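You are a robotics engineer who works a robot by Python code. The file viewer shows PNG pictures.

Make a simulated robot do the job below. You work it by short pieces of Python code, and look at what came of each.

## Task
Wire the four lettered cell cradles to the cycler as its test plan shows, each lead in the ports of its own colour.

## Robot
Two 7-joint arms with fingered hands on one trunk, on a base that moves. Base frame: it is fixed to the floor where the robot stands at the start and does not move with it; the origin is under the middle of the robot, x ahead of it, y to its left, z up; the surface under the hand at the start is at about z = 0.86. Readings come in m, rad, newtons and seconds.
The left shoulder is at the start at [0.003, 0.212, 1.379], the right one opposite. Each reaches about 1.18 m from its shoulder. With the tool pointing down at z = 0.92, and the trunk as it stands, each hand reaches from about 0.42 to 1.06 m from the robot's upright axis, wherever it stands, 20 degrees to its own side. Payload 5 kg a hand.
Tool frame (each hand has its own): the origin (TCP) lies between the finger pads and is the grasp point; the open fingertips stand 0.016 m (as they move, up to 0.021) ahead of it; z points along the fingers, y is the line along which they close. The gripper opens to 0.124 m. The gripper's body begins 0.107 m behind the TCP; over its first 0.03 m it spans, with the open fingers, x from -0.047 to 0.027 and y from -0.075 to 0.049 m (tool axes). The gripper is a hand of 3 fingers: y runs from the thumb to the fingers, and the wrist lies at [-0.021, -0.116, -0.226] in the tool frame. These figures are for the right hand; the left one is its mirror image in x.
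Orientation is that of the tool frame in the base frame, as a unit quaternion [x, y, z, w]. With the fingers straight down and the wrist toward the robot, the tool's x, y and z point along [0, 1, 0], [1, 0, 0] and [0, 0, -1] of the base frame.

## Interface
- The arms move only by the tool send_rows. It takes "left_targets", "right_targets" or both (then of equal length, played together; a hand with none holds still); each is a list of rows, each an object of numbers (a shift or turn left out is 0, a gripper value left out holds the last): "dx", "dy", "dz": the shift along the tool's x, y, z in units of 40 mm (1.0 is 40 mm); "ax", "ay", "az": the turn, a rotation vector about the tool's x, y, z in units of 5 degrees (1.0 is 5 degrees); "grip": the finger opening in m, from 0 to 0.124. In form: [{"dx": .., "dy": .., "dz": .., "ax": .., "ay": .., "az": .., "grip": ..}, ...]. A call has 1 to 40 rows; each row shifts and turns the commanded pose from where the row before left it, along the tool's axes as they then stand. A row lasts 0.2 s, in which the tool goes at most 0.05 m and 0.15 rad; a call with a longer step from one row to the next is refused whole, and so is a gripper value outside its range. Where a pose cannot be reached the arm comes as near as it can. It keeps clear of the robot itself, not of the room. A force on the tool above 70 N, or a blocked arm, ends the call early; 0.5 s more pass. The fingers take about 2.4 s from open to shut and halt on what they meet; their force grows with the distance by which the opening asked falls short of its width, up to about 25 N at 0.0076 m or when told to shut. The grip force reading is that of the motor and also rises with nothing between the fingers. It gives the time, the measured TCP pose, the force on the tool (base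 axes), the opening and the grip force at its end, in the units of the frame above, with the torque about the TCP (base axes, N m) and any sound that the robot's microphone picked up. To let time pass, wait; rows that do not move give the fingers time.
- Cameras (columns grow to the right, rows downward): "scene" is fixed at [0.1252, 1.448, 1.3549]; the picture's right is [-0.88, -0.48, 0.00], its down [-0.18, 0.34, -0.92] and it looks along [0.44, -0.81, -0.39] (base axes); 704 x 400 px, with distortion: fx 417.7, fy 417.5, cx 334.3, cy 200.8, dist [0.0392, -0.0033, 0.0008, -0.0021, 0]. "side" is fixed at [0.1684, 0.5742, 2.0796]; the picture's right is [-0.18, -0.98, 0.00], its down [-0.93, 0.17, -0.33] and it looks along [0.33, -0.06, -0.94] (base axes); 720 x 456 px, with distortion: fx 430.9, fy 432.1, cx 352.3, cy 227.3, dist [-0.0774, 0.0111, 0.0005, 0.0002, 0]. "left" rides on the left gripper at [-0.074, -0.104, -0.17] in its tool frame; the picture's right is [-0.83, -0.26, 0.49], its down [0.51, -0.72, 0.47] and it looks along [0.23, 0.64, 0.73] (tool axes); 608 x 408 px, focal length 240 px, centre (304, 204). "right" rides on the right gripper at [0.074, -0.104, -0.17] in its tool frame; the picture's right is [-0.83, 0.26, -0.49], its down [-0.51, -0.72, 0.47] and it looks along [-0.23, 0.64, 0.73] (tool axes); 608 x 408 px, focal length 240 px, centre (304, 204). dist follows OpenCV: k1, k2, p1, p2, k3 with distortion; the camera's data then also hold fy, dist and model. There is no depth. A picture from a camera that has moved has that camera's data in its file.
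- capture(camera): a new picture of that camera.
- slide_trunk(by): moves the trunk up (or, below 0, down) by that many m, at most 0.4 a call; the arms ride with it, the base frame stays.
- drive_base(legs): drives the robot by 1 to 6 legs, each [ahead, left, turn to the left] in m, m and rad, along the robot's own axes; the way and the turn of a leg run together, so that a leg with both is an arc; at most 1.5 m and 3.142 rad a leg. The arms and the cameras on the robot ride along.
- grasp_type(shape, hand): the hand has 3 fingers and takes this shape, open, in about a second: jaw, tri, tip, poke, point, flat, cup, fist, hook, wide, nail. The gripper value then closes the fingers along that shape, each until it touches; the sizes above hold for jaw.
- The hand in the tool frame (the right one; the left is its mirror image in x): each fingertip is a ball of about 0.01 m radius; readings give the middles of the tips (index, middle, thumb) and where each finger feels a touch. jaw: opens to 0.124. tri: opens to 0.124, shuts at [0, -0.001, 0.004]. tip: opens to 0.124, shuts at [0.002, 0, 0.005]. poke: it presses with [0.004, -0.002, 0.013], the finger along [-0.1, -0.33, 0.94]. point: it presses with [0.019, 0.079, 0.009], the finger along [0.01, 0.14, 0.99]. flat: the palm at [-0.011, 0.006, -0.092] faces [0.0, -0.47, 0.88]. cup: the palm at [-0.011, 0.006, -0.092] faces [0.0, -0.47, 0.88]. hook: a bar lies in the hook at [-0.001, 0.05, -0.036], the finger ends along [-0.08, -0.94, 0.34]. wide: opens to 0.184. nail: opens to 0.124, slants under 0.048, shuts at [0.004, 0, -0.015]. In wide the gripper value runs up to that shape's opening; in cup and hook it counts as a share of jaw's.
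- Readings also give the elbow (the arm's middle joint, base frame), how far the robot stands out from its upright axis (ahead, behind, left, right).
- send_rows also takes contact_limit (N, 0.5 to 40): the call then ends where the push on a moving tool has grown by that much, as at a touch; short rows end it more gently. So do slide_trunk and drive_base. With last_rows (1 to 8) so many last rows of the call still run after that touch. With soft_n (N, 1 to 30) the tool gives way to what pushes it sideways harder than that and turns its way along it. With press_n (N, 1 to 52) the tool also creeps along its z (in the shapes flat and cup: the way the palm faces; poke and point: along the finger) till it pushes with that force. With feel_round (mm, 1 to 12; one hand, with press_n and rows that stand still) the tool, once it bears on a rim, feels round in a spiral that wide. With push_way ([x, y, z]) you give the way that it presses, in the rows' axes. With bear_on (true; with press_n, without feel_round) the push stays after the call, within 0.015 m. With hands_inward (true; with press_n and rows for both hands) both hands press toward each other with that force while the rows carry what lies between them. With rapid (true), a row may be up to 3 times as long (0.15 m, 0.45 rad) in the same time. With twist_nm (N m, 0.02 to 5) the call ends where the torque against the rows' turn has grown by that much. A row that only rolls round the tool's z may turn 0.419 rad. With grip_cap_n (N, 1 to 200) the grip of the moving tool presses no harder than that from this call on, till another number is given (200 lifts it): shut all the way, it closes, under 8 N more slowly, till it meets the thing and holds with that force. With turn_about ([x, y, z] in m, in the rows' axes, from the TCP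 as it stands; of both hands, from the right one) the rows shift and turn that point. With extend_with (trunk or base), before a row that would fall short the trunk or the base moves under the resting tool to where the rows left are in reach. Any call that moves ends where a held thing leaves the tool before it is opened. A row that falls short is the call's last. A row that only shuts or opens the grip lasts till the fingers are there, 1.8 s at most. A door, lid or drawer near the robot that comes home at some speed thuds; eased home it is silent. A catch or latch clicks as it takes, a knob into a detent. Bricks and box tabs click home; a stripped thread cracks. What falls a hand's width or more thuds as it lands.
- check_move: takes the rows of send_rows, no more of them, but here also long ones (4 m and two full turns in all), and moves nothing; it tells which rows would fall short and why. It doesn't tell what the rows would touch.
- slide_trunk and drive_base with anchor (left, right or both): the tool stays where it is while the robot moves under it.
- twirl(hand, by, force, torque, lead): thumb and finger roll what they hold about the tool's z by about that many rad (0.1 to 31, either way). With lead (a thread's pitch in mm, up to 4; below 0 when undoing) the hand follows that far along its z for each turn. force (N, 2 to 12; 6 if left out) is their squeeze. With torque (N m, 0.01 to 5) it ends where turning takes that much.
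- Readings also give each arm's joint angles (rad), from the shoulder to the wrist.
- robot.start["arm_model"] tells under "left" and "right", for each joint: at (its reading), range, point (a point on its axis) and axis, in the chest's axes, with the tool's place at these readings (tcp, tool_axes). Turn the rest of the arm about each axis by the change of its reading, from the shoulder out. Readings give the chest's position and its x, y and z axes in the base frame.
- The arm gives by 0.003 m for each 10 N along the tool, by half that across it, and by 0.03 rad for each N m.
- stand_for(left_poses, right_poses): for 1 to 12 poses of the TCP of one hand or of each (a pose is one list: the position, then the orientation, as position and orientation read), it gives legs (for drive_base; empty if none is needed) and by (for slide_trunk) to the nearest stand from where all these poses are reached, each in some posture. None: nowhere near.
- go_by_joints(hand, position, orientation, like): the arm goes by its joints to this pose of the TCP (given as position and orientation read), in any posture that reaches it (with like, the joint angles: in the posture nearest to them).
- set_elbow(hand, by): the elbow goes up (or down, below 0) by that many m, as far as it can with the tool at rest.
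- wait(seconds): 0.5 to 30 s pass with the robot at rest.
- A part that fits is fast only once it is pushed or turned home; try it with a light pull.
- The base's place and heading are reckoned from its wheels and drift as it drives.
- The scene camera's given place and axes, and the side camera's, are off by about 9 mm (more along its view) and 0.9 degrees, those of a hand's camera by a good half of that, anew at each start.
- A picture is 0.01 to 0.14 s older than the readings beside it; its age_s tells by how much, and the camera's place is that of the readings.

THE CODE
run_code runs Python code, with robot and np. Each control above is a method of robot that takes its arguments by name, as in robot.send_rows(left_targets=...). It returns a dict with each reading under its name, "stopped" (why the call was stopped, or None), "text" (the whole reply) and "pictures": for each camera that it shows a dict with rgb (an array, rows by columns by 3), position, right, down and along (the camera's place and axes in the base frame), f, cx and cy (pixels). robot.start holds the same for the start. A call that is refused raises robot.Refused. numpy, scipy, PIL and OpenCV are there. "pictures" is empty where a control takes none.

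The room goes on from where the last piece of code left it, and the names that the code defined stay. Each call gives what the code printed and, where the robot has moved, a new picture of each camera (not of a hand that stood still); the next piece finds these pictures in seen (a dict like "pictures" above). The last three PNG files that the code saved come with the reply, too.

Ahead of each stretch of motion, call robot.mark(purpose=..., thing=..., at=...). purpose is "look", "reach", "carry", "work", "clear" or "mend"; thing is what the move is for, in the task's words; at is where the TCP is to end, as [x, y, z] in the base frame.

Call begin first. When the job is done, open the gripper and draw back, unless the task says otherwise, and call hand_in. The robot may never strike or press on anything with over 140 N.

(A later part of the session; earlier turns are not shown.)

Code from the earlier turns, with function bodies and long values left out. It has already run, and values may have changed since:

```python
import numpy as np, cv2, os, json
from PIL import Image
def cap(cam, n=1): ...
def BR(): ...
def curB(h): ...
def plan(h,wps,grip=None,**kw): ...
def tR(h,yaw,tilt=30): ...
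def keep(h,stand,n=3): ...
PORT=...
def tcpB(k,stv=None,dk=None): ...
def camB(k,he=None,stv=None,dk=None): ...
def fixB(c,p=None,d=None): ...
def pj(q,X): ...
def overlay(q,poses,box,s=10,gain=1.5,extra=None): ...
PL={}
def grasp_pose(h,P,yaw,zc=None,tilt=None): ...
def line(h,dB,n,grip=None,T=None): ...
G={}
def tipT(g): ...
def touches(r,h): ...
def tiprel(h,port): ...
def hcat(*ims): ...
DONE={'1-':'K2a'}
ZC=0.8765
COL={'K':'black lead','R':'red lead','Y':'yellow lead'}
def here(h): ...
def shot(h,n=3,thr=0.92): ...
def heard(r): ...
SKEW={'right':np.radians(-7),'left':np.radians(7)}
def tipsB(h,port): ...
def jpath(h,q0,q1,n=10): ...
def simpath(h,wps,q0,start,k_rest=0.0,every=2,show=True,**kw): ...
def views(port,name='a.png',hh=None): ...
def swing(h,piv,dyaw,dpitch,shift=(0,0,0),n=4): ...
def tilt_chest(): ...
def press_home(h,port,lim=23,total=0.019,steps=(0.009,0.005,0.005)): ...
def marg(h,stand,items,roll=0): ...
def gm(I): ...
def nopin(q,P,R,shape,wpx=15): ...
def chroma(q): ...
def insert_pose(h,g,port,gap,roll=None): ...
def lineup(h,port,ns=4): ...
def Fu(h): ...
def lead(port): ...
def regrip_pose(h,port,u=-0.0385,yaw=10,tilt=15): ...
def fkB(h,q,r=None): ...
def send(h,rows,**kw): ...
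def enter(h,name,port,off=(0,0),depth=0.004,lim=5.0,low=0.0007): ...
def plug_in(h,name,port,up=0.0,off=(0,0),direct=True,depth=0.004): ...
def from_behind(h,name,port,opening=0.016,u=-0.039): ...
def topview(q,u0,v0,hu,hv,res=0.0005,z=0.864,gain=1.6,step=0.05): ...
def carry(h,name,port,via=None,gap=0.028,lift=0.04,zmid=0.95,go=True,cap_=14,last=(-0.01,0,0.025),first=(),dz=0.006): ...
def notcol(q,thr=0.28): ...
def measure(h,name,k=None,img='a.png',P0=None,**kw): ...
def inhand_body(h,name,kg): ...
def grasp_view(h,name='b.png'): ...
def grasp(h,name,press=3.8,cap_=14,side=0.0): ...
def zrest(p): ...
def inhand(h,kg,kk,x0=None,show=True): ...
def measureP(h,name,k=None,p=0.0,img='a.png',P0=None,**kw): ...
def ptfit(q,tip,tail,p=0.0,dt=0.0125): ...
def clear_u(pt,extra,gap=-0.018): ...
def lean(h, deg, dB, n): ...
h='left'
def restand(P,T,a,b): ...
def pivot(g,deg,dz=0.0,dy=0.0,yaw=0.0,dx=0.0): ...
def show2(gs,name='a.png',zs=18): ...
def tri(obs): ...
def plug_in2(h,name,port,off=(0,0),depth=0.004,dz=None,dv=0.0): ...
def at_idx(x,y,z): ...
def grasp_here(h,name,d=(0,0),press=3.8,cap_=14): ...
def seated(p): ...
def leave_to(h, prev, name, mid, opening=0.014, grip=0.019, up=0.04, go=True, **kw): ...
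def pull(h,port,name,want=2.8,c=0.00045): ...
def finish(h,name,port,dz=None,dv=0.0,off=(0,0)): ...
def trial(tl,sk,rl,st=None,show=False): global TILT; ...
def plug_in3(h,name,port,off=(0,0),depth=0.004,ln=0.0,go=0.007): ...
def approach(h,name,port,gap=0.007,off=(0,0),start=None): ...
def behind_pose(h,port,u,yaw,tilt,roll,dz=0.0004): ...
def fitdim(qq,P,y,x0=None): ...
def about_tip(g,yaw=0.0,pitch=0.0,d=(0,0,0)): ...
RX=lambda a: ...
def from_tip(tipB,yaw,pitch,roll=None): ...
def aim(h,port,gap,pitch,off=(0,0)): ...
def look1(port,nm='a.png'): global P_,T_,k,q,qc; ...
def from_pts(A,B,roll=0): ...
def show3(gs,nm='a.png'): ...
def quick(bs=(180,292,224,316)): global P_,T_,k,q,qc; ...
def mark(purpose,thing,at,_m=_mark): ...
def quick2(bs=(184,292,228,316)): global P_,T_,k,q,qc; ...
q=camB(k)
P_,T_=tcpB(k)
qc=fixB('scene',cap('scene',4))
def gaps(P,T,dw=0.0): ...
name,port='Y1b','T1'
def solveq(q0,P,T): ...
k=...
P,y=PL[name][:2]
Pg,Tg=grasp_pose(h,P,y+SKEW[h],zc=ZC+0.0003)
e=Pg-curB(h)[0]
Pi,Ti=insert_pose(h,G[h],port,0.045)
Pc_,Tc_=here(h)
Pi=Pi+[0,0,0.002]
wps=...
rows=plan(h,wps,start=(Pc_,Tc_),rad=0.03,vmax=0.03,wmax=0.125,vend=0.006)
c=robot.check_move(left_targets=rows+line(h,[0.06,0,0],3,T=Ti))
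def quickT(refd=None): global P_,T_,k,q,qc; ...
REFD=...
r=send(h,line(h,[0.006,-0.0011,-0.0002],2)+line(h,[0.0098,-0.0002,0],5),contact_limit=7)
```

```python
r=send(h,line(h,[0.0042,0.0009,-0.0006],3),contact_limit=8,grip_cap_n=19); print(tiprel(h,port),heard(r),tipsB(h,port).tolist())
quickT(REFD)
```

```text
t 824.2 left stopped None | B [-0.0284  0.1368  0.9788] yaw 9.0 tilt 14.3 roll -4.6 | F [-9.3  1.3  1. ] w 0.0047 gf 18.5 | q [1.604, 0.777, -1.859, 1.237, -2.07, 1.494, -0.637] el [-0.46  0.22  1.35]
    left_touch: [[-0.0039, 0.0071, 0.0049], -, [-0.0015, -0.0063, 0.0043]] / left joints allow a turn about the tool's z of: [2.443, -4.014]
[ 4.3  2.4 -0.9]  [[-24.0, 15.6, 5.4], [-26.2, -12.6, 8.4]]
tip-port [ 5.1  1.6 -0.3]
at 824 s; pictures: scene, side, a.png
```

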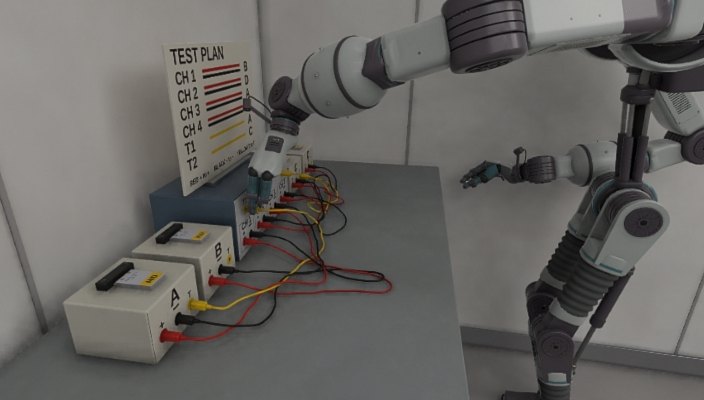

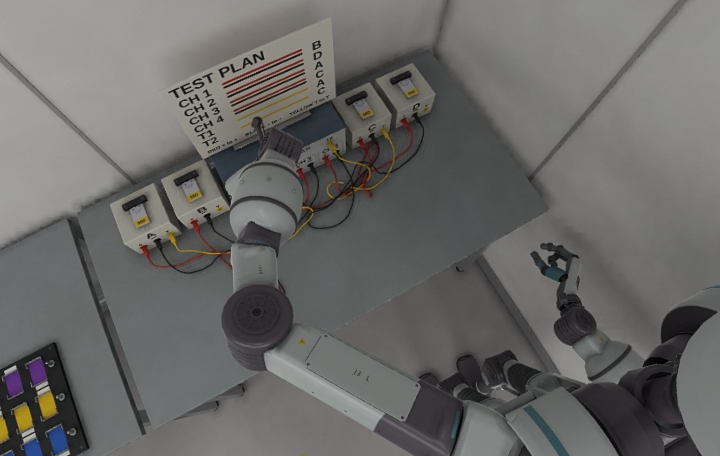

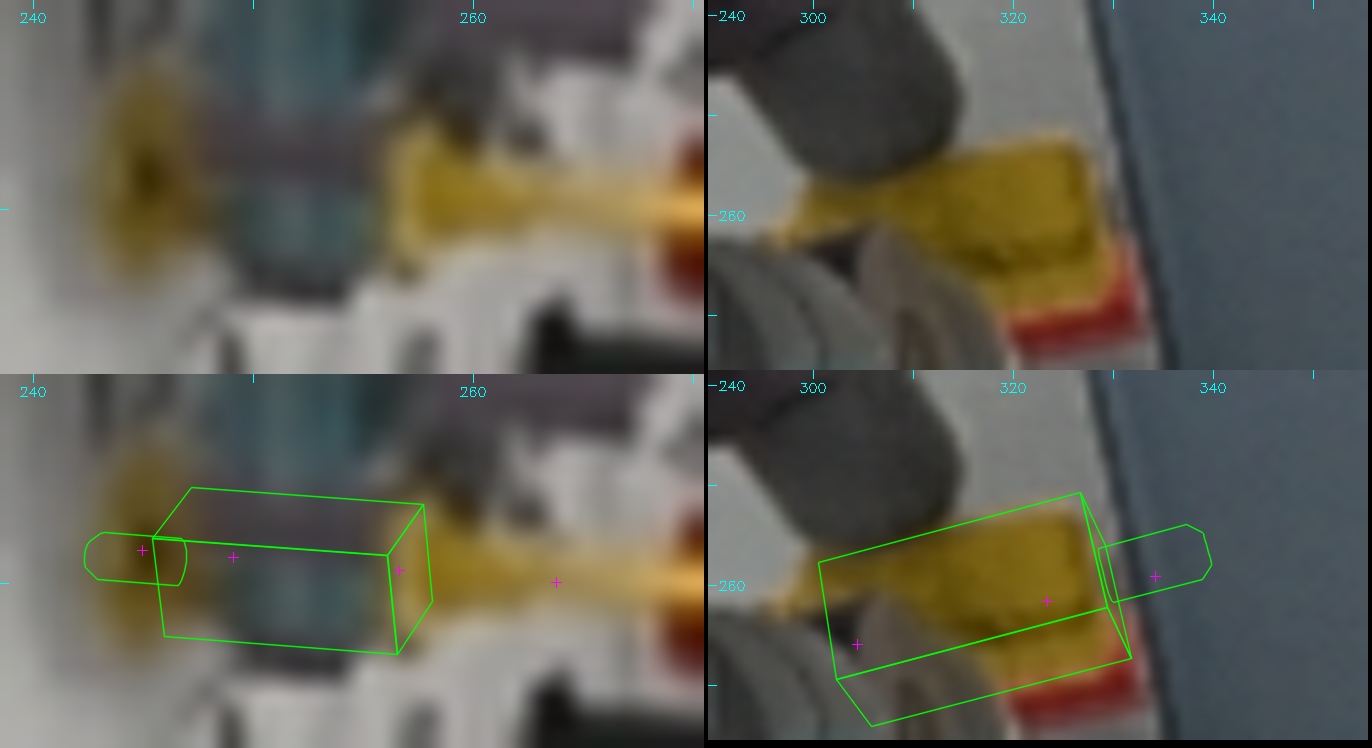

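```python
r=send(h,line(h,[0.003,-0.0014,-0.0007],2)+line(h,[0.0068,-0.0014,-0.0005],5),contact_limit=15,grip_cap_n=24); print(tiprel(h,port),heard(r),tipsB(h,port).tolist())
if 'snap' in heard(r):
    F=np.array(r[h+'_force'])@BR(); d=(4.0-F[0])*0.00047; mark('work',COL['Y'],curB(h)[0]+[-0.003,0,0])
    r=send(h,line(h,[-d,-F[0]*0.0001+0.0003*np.clip(F[1],-4,4),0.0004*np.clip(F[2],-2,4)],3)+[{},{}],grip_cap_n=15); print('pull',Fu(h),heard(r))
quickT(REFD)
```

```text
t 825.9 left stopped None | B [-0.0221  0.1359  0.9781] yaw 9.1 tilt 14.3 roll -4.7 | F [-16.7   1.1   0.9] w 0.0055 gf 23.8 | q [1.6, 0.759, -1.857, 1.206, -2.066, 1.489, -0.651] el [-0.45  0.22  1.34]
    left_touch: [[-0.0016, 0.0067, 0.0044], -, [0.0008, -0.0051, 0.0049]] / left joints allow a turn about the tool's z of: [2.443, -1.396] / heard: snap
[10.6  1.5 -1.6] heard: snap [[-19.3, 14.1, 5.7], [-20.7, -12.3, 7.7]]
t 827.1 left stopped None | B [-0.0234  0.1355  0.9778] yaw 8.8 tilt 14.5 roll -4.8 | F [2.1 2.4 2.9] w 0.0034 gf 15.0 | q [1.602, 0.771, -1.857, 1.229, -2.073, 1.487, -0.639] el [-0.46  0.22  1.34]
    left_touch: [[-0.0018, 0.0073, 0.0049], -, [-0.0003, -0.0061, 0.0047]] / left joints allow a turn about the tool's z of: [2.443, -4.014]
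pull 2.112957381962483 
tip-port [ 9.7 -0.  -1.3]
at 827 s; pictures: scene, left, side, a.png
```

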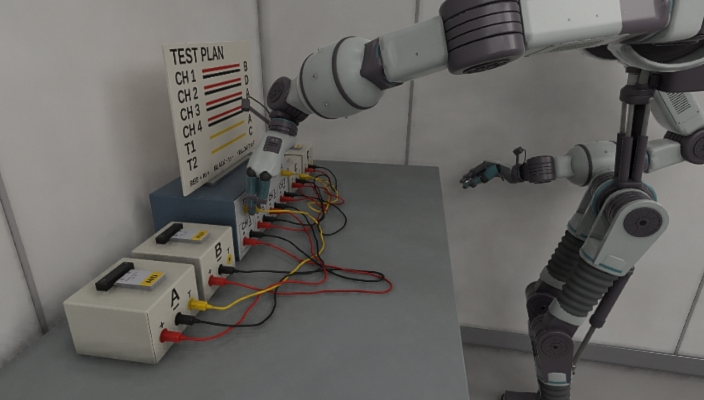

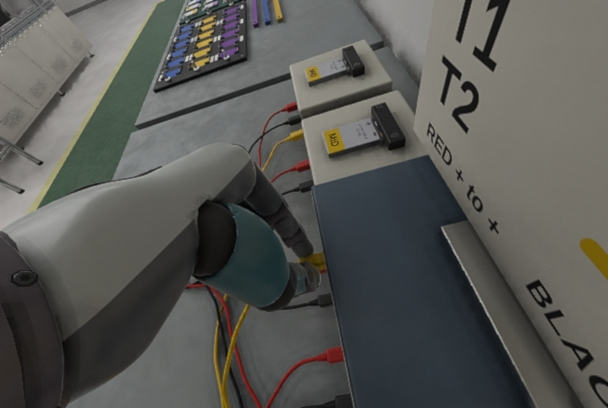

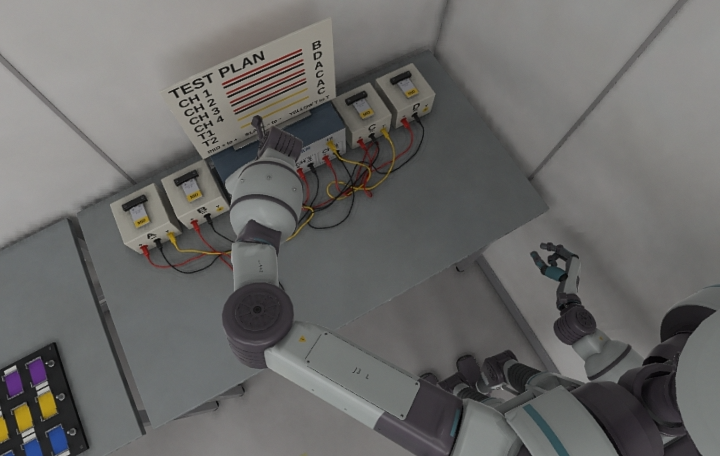

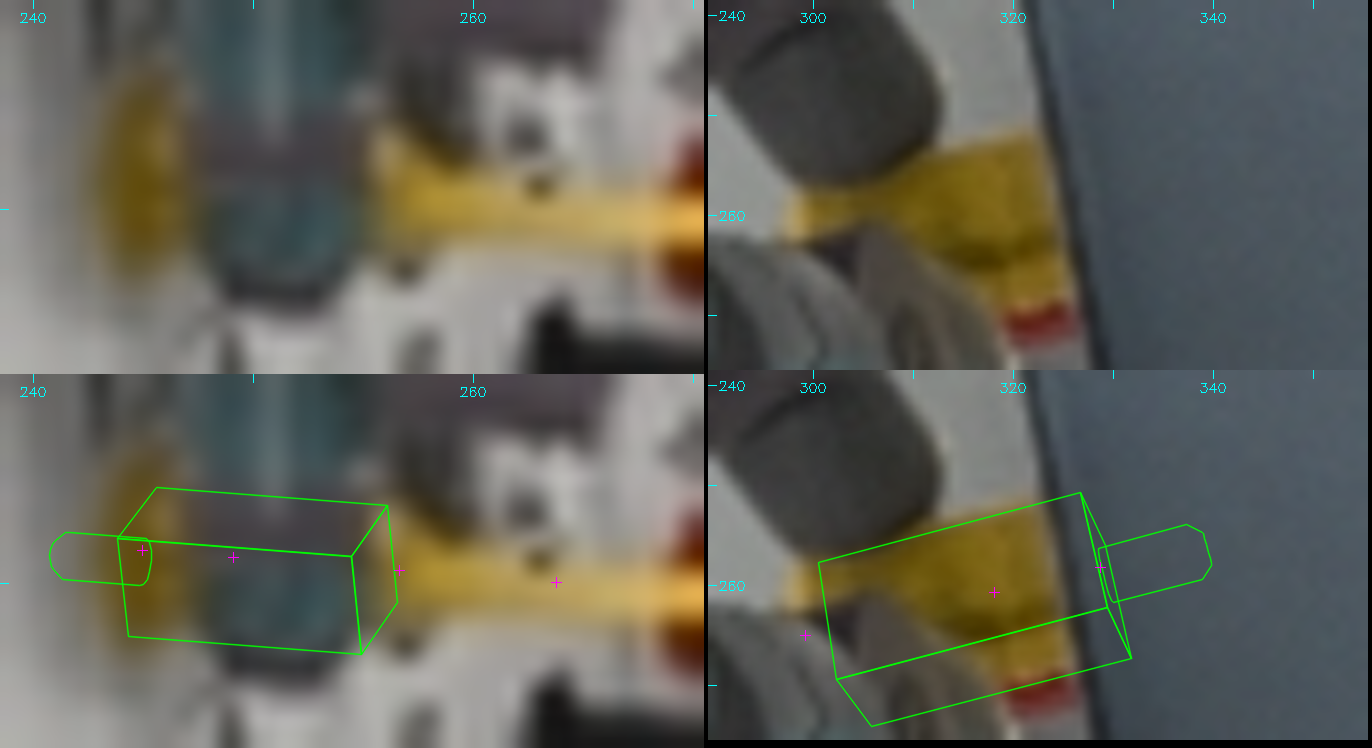

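```python
DONE[port]=name
Pe=np.array([-0.35,0.14,1.09]); mark('clear',COL['Y'],Pe)
P0,T0=curB(h); r=send(h,[dict(grip=0.017)]); P1,T1=curB(h); j=P1[2]-P0[2]; j=j if j>0.006 else 0.0; st=(P1-[0,0,j],T1)
rows=plan(h,[(st[0]+[-0.012,0,0.04],T1),(Pe,tR(h,-50,15))],start=st,rad=0.035,vmax=0.04); rows[4]['grip']=0.06
c=robot.check_move(left_targets=rows); print(len(rows),c['text'][:200])
if c['text'].startswith('every row is in reach'): r=send(h,rows)
print(sorted(DONE),len(DONE),curB('right')[0])
```

```text
t 828.7 left stopped None | B [-0.0244  0.1349  0.9778] yaw 8.8 tilt 14.4 roll -4.9 | F [ 0.3 -0.1  0.2] w 0.0168 gf 0.1 | q [1.602, 0.773, -1.857, 1.232, -2.072, 1.487, -0.639] el [-0.46  0.22  1.34]
    left joints allow a turn about the tool's z of: [2.443, -4.014]
13 every row is in reach
left fingertips at the last pose, as now bent (base frame): [[0.414, 0.697, 1.087], [0.376, 0.691, 1.145], [0.392, 0.664, 1.087]]
t 832.4 left stopped None | B [-0.3493  0.1396  1.0912] yaw -49.8 tilt 15.1 roll 0.2 | F [-0.1 -0.1 -0.6] w 0.056 gf 0.0 | q [1.758, 1.653, -1.859, 2.379, -2.416, 1.237, -1.34] el [-0.81  0.43  1.37]
    left joints allow a turn about the tool's z of: [1.047, -5.061]
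['1+', '1-', '2+', '2-', '3+', '3-', '4+', '4-', 'A+', 'A-', 'AT', 'B+', 'B-', 'C+', 'C-', 'CT', 'D+', 'D-', 'T1', 'T2'] 20 [-0.56348106 -0.55300533  0.83249105]
at 832 s; pictures: scene, left, side
```

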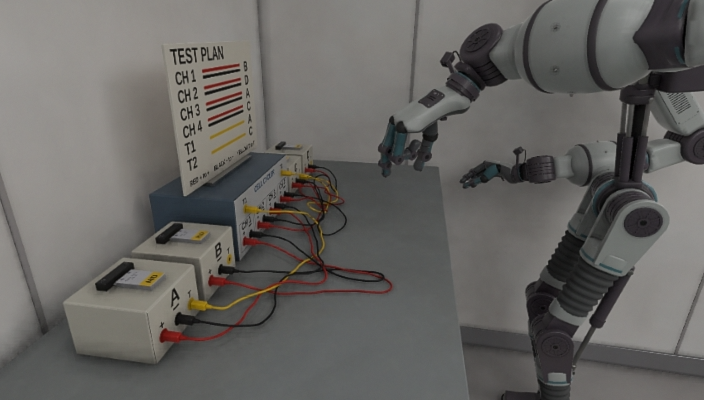

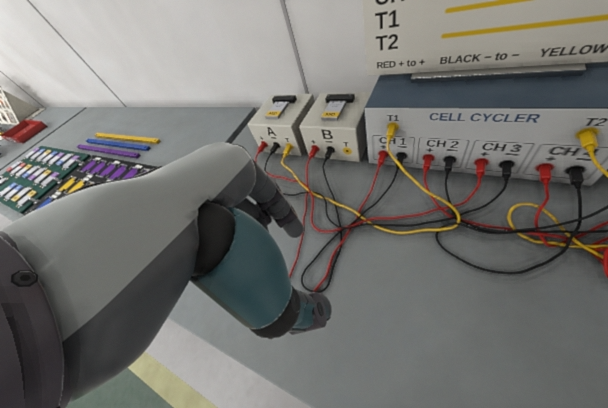

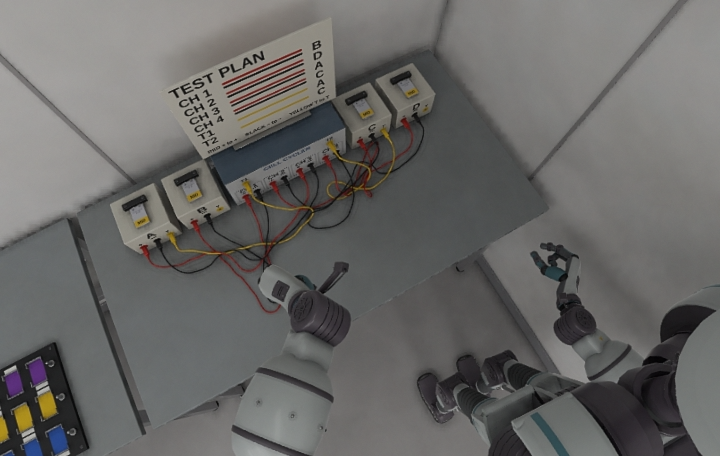

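```python
SD=fixB('side',cap('side',10)); SC=fixB('scene',cap('scene',8))
rowsim=[]
for v0 in(0.33,0.0,-0.33):
    im=topview(SD,-0.02,v0,0.045,0.19,0.0003,0.894,1.7,0.02).copy()
    for p in DONE:
        if p in('T1','T2'): continue
        u_,v_=-0.0275,PORT[p][1]; x=int((v0+0.19-v_)/0.0003); y=int((-0.02+0.045-u_)/0.0003)
        if 0<=x<im.shape[1]: cv2.line(im,(x-32,y),(x-22,y),(0,255,0)); cv2.line(im,(x+22,y),(x+32,y),(0,255,0)); cv2.putText(im,p,(x+12,y+60),0,0.5,(0,255,0))
    rowsim.append(im)
Image.fromarray(np.vstack(rowsim)).save('a.png')
Image.fromarray(topview(SD,-0.16,0.02,0.2,0.52,0.0007,0.868,1.7,0.05)).save('b.png')
Image.fromarray(hcat(overlay(SC,[seated(p) for p in DONE],(225,150,330,260),8,gain=1.8),overlay(SC,[],(160,38,260,200),5,gain=1.5))).save('c.png')
```

```text
at 832 s; pictures: a.png, b.png, c.png
```

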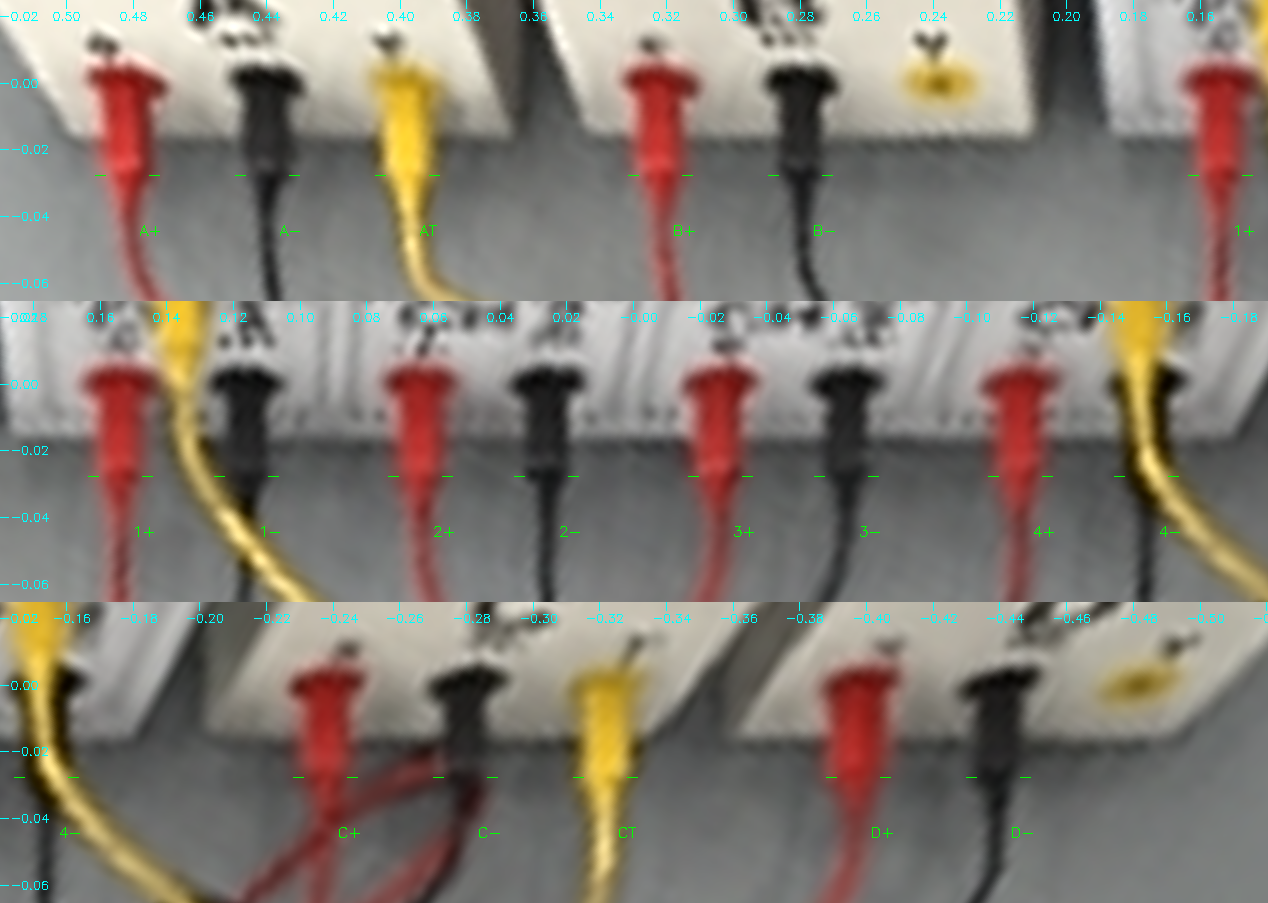

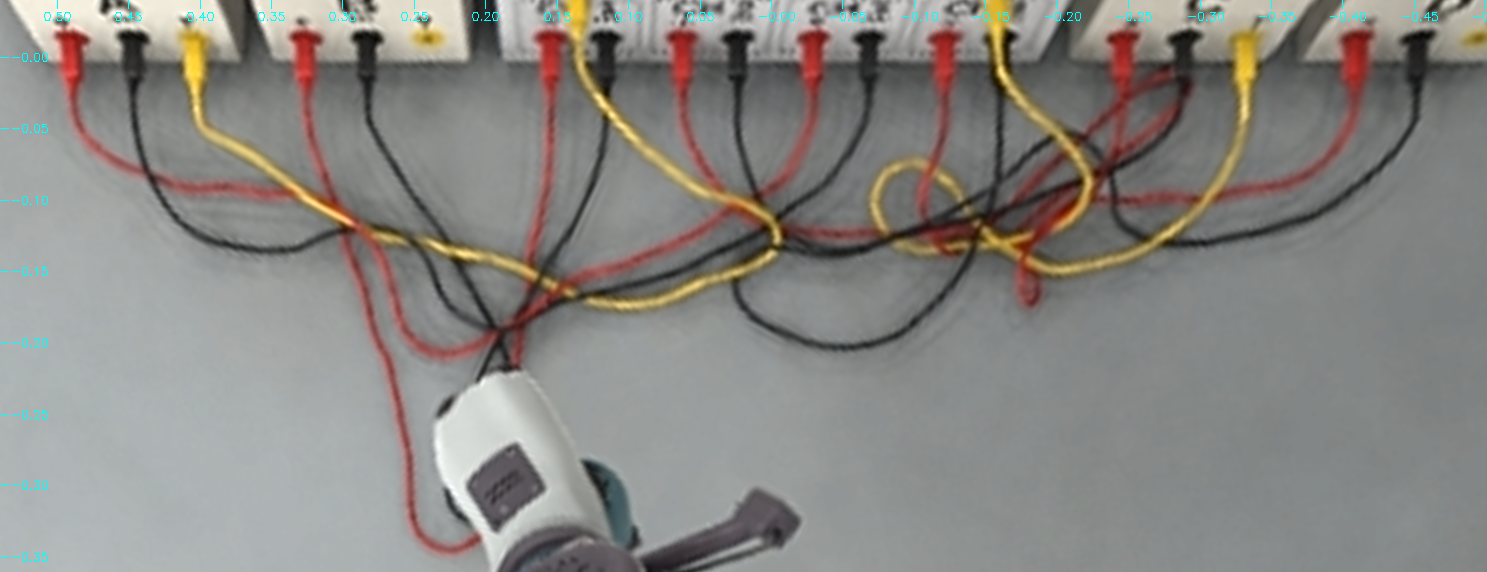

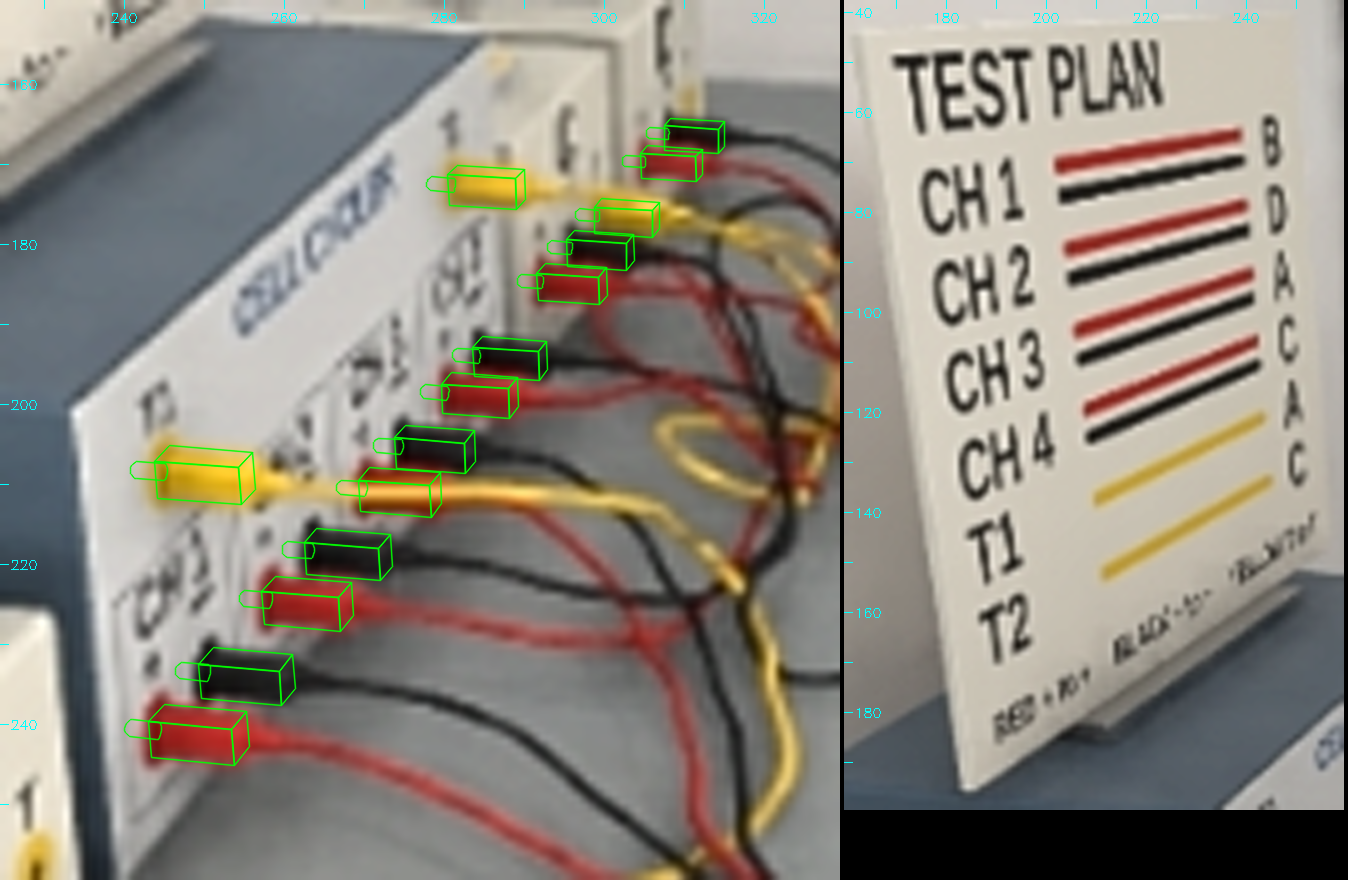

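Request:
hand_in()

```text
Handed in.
```

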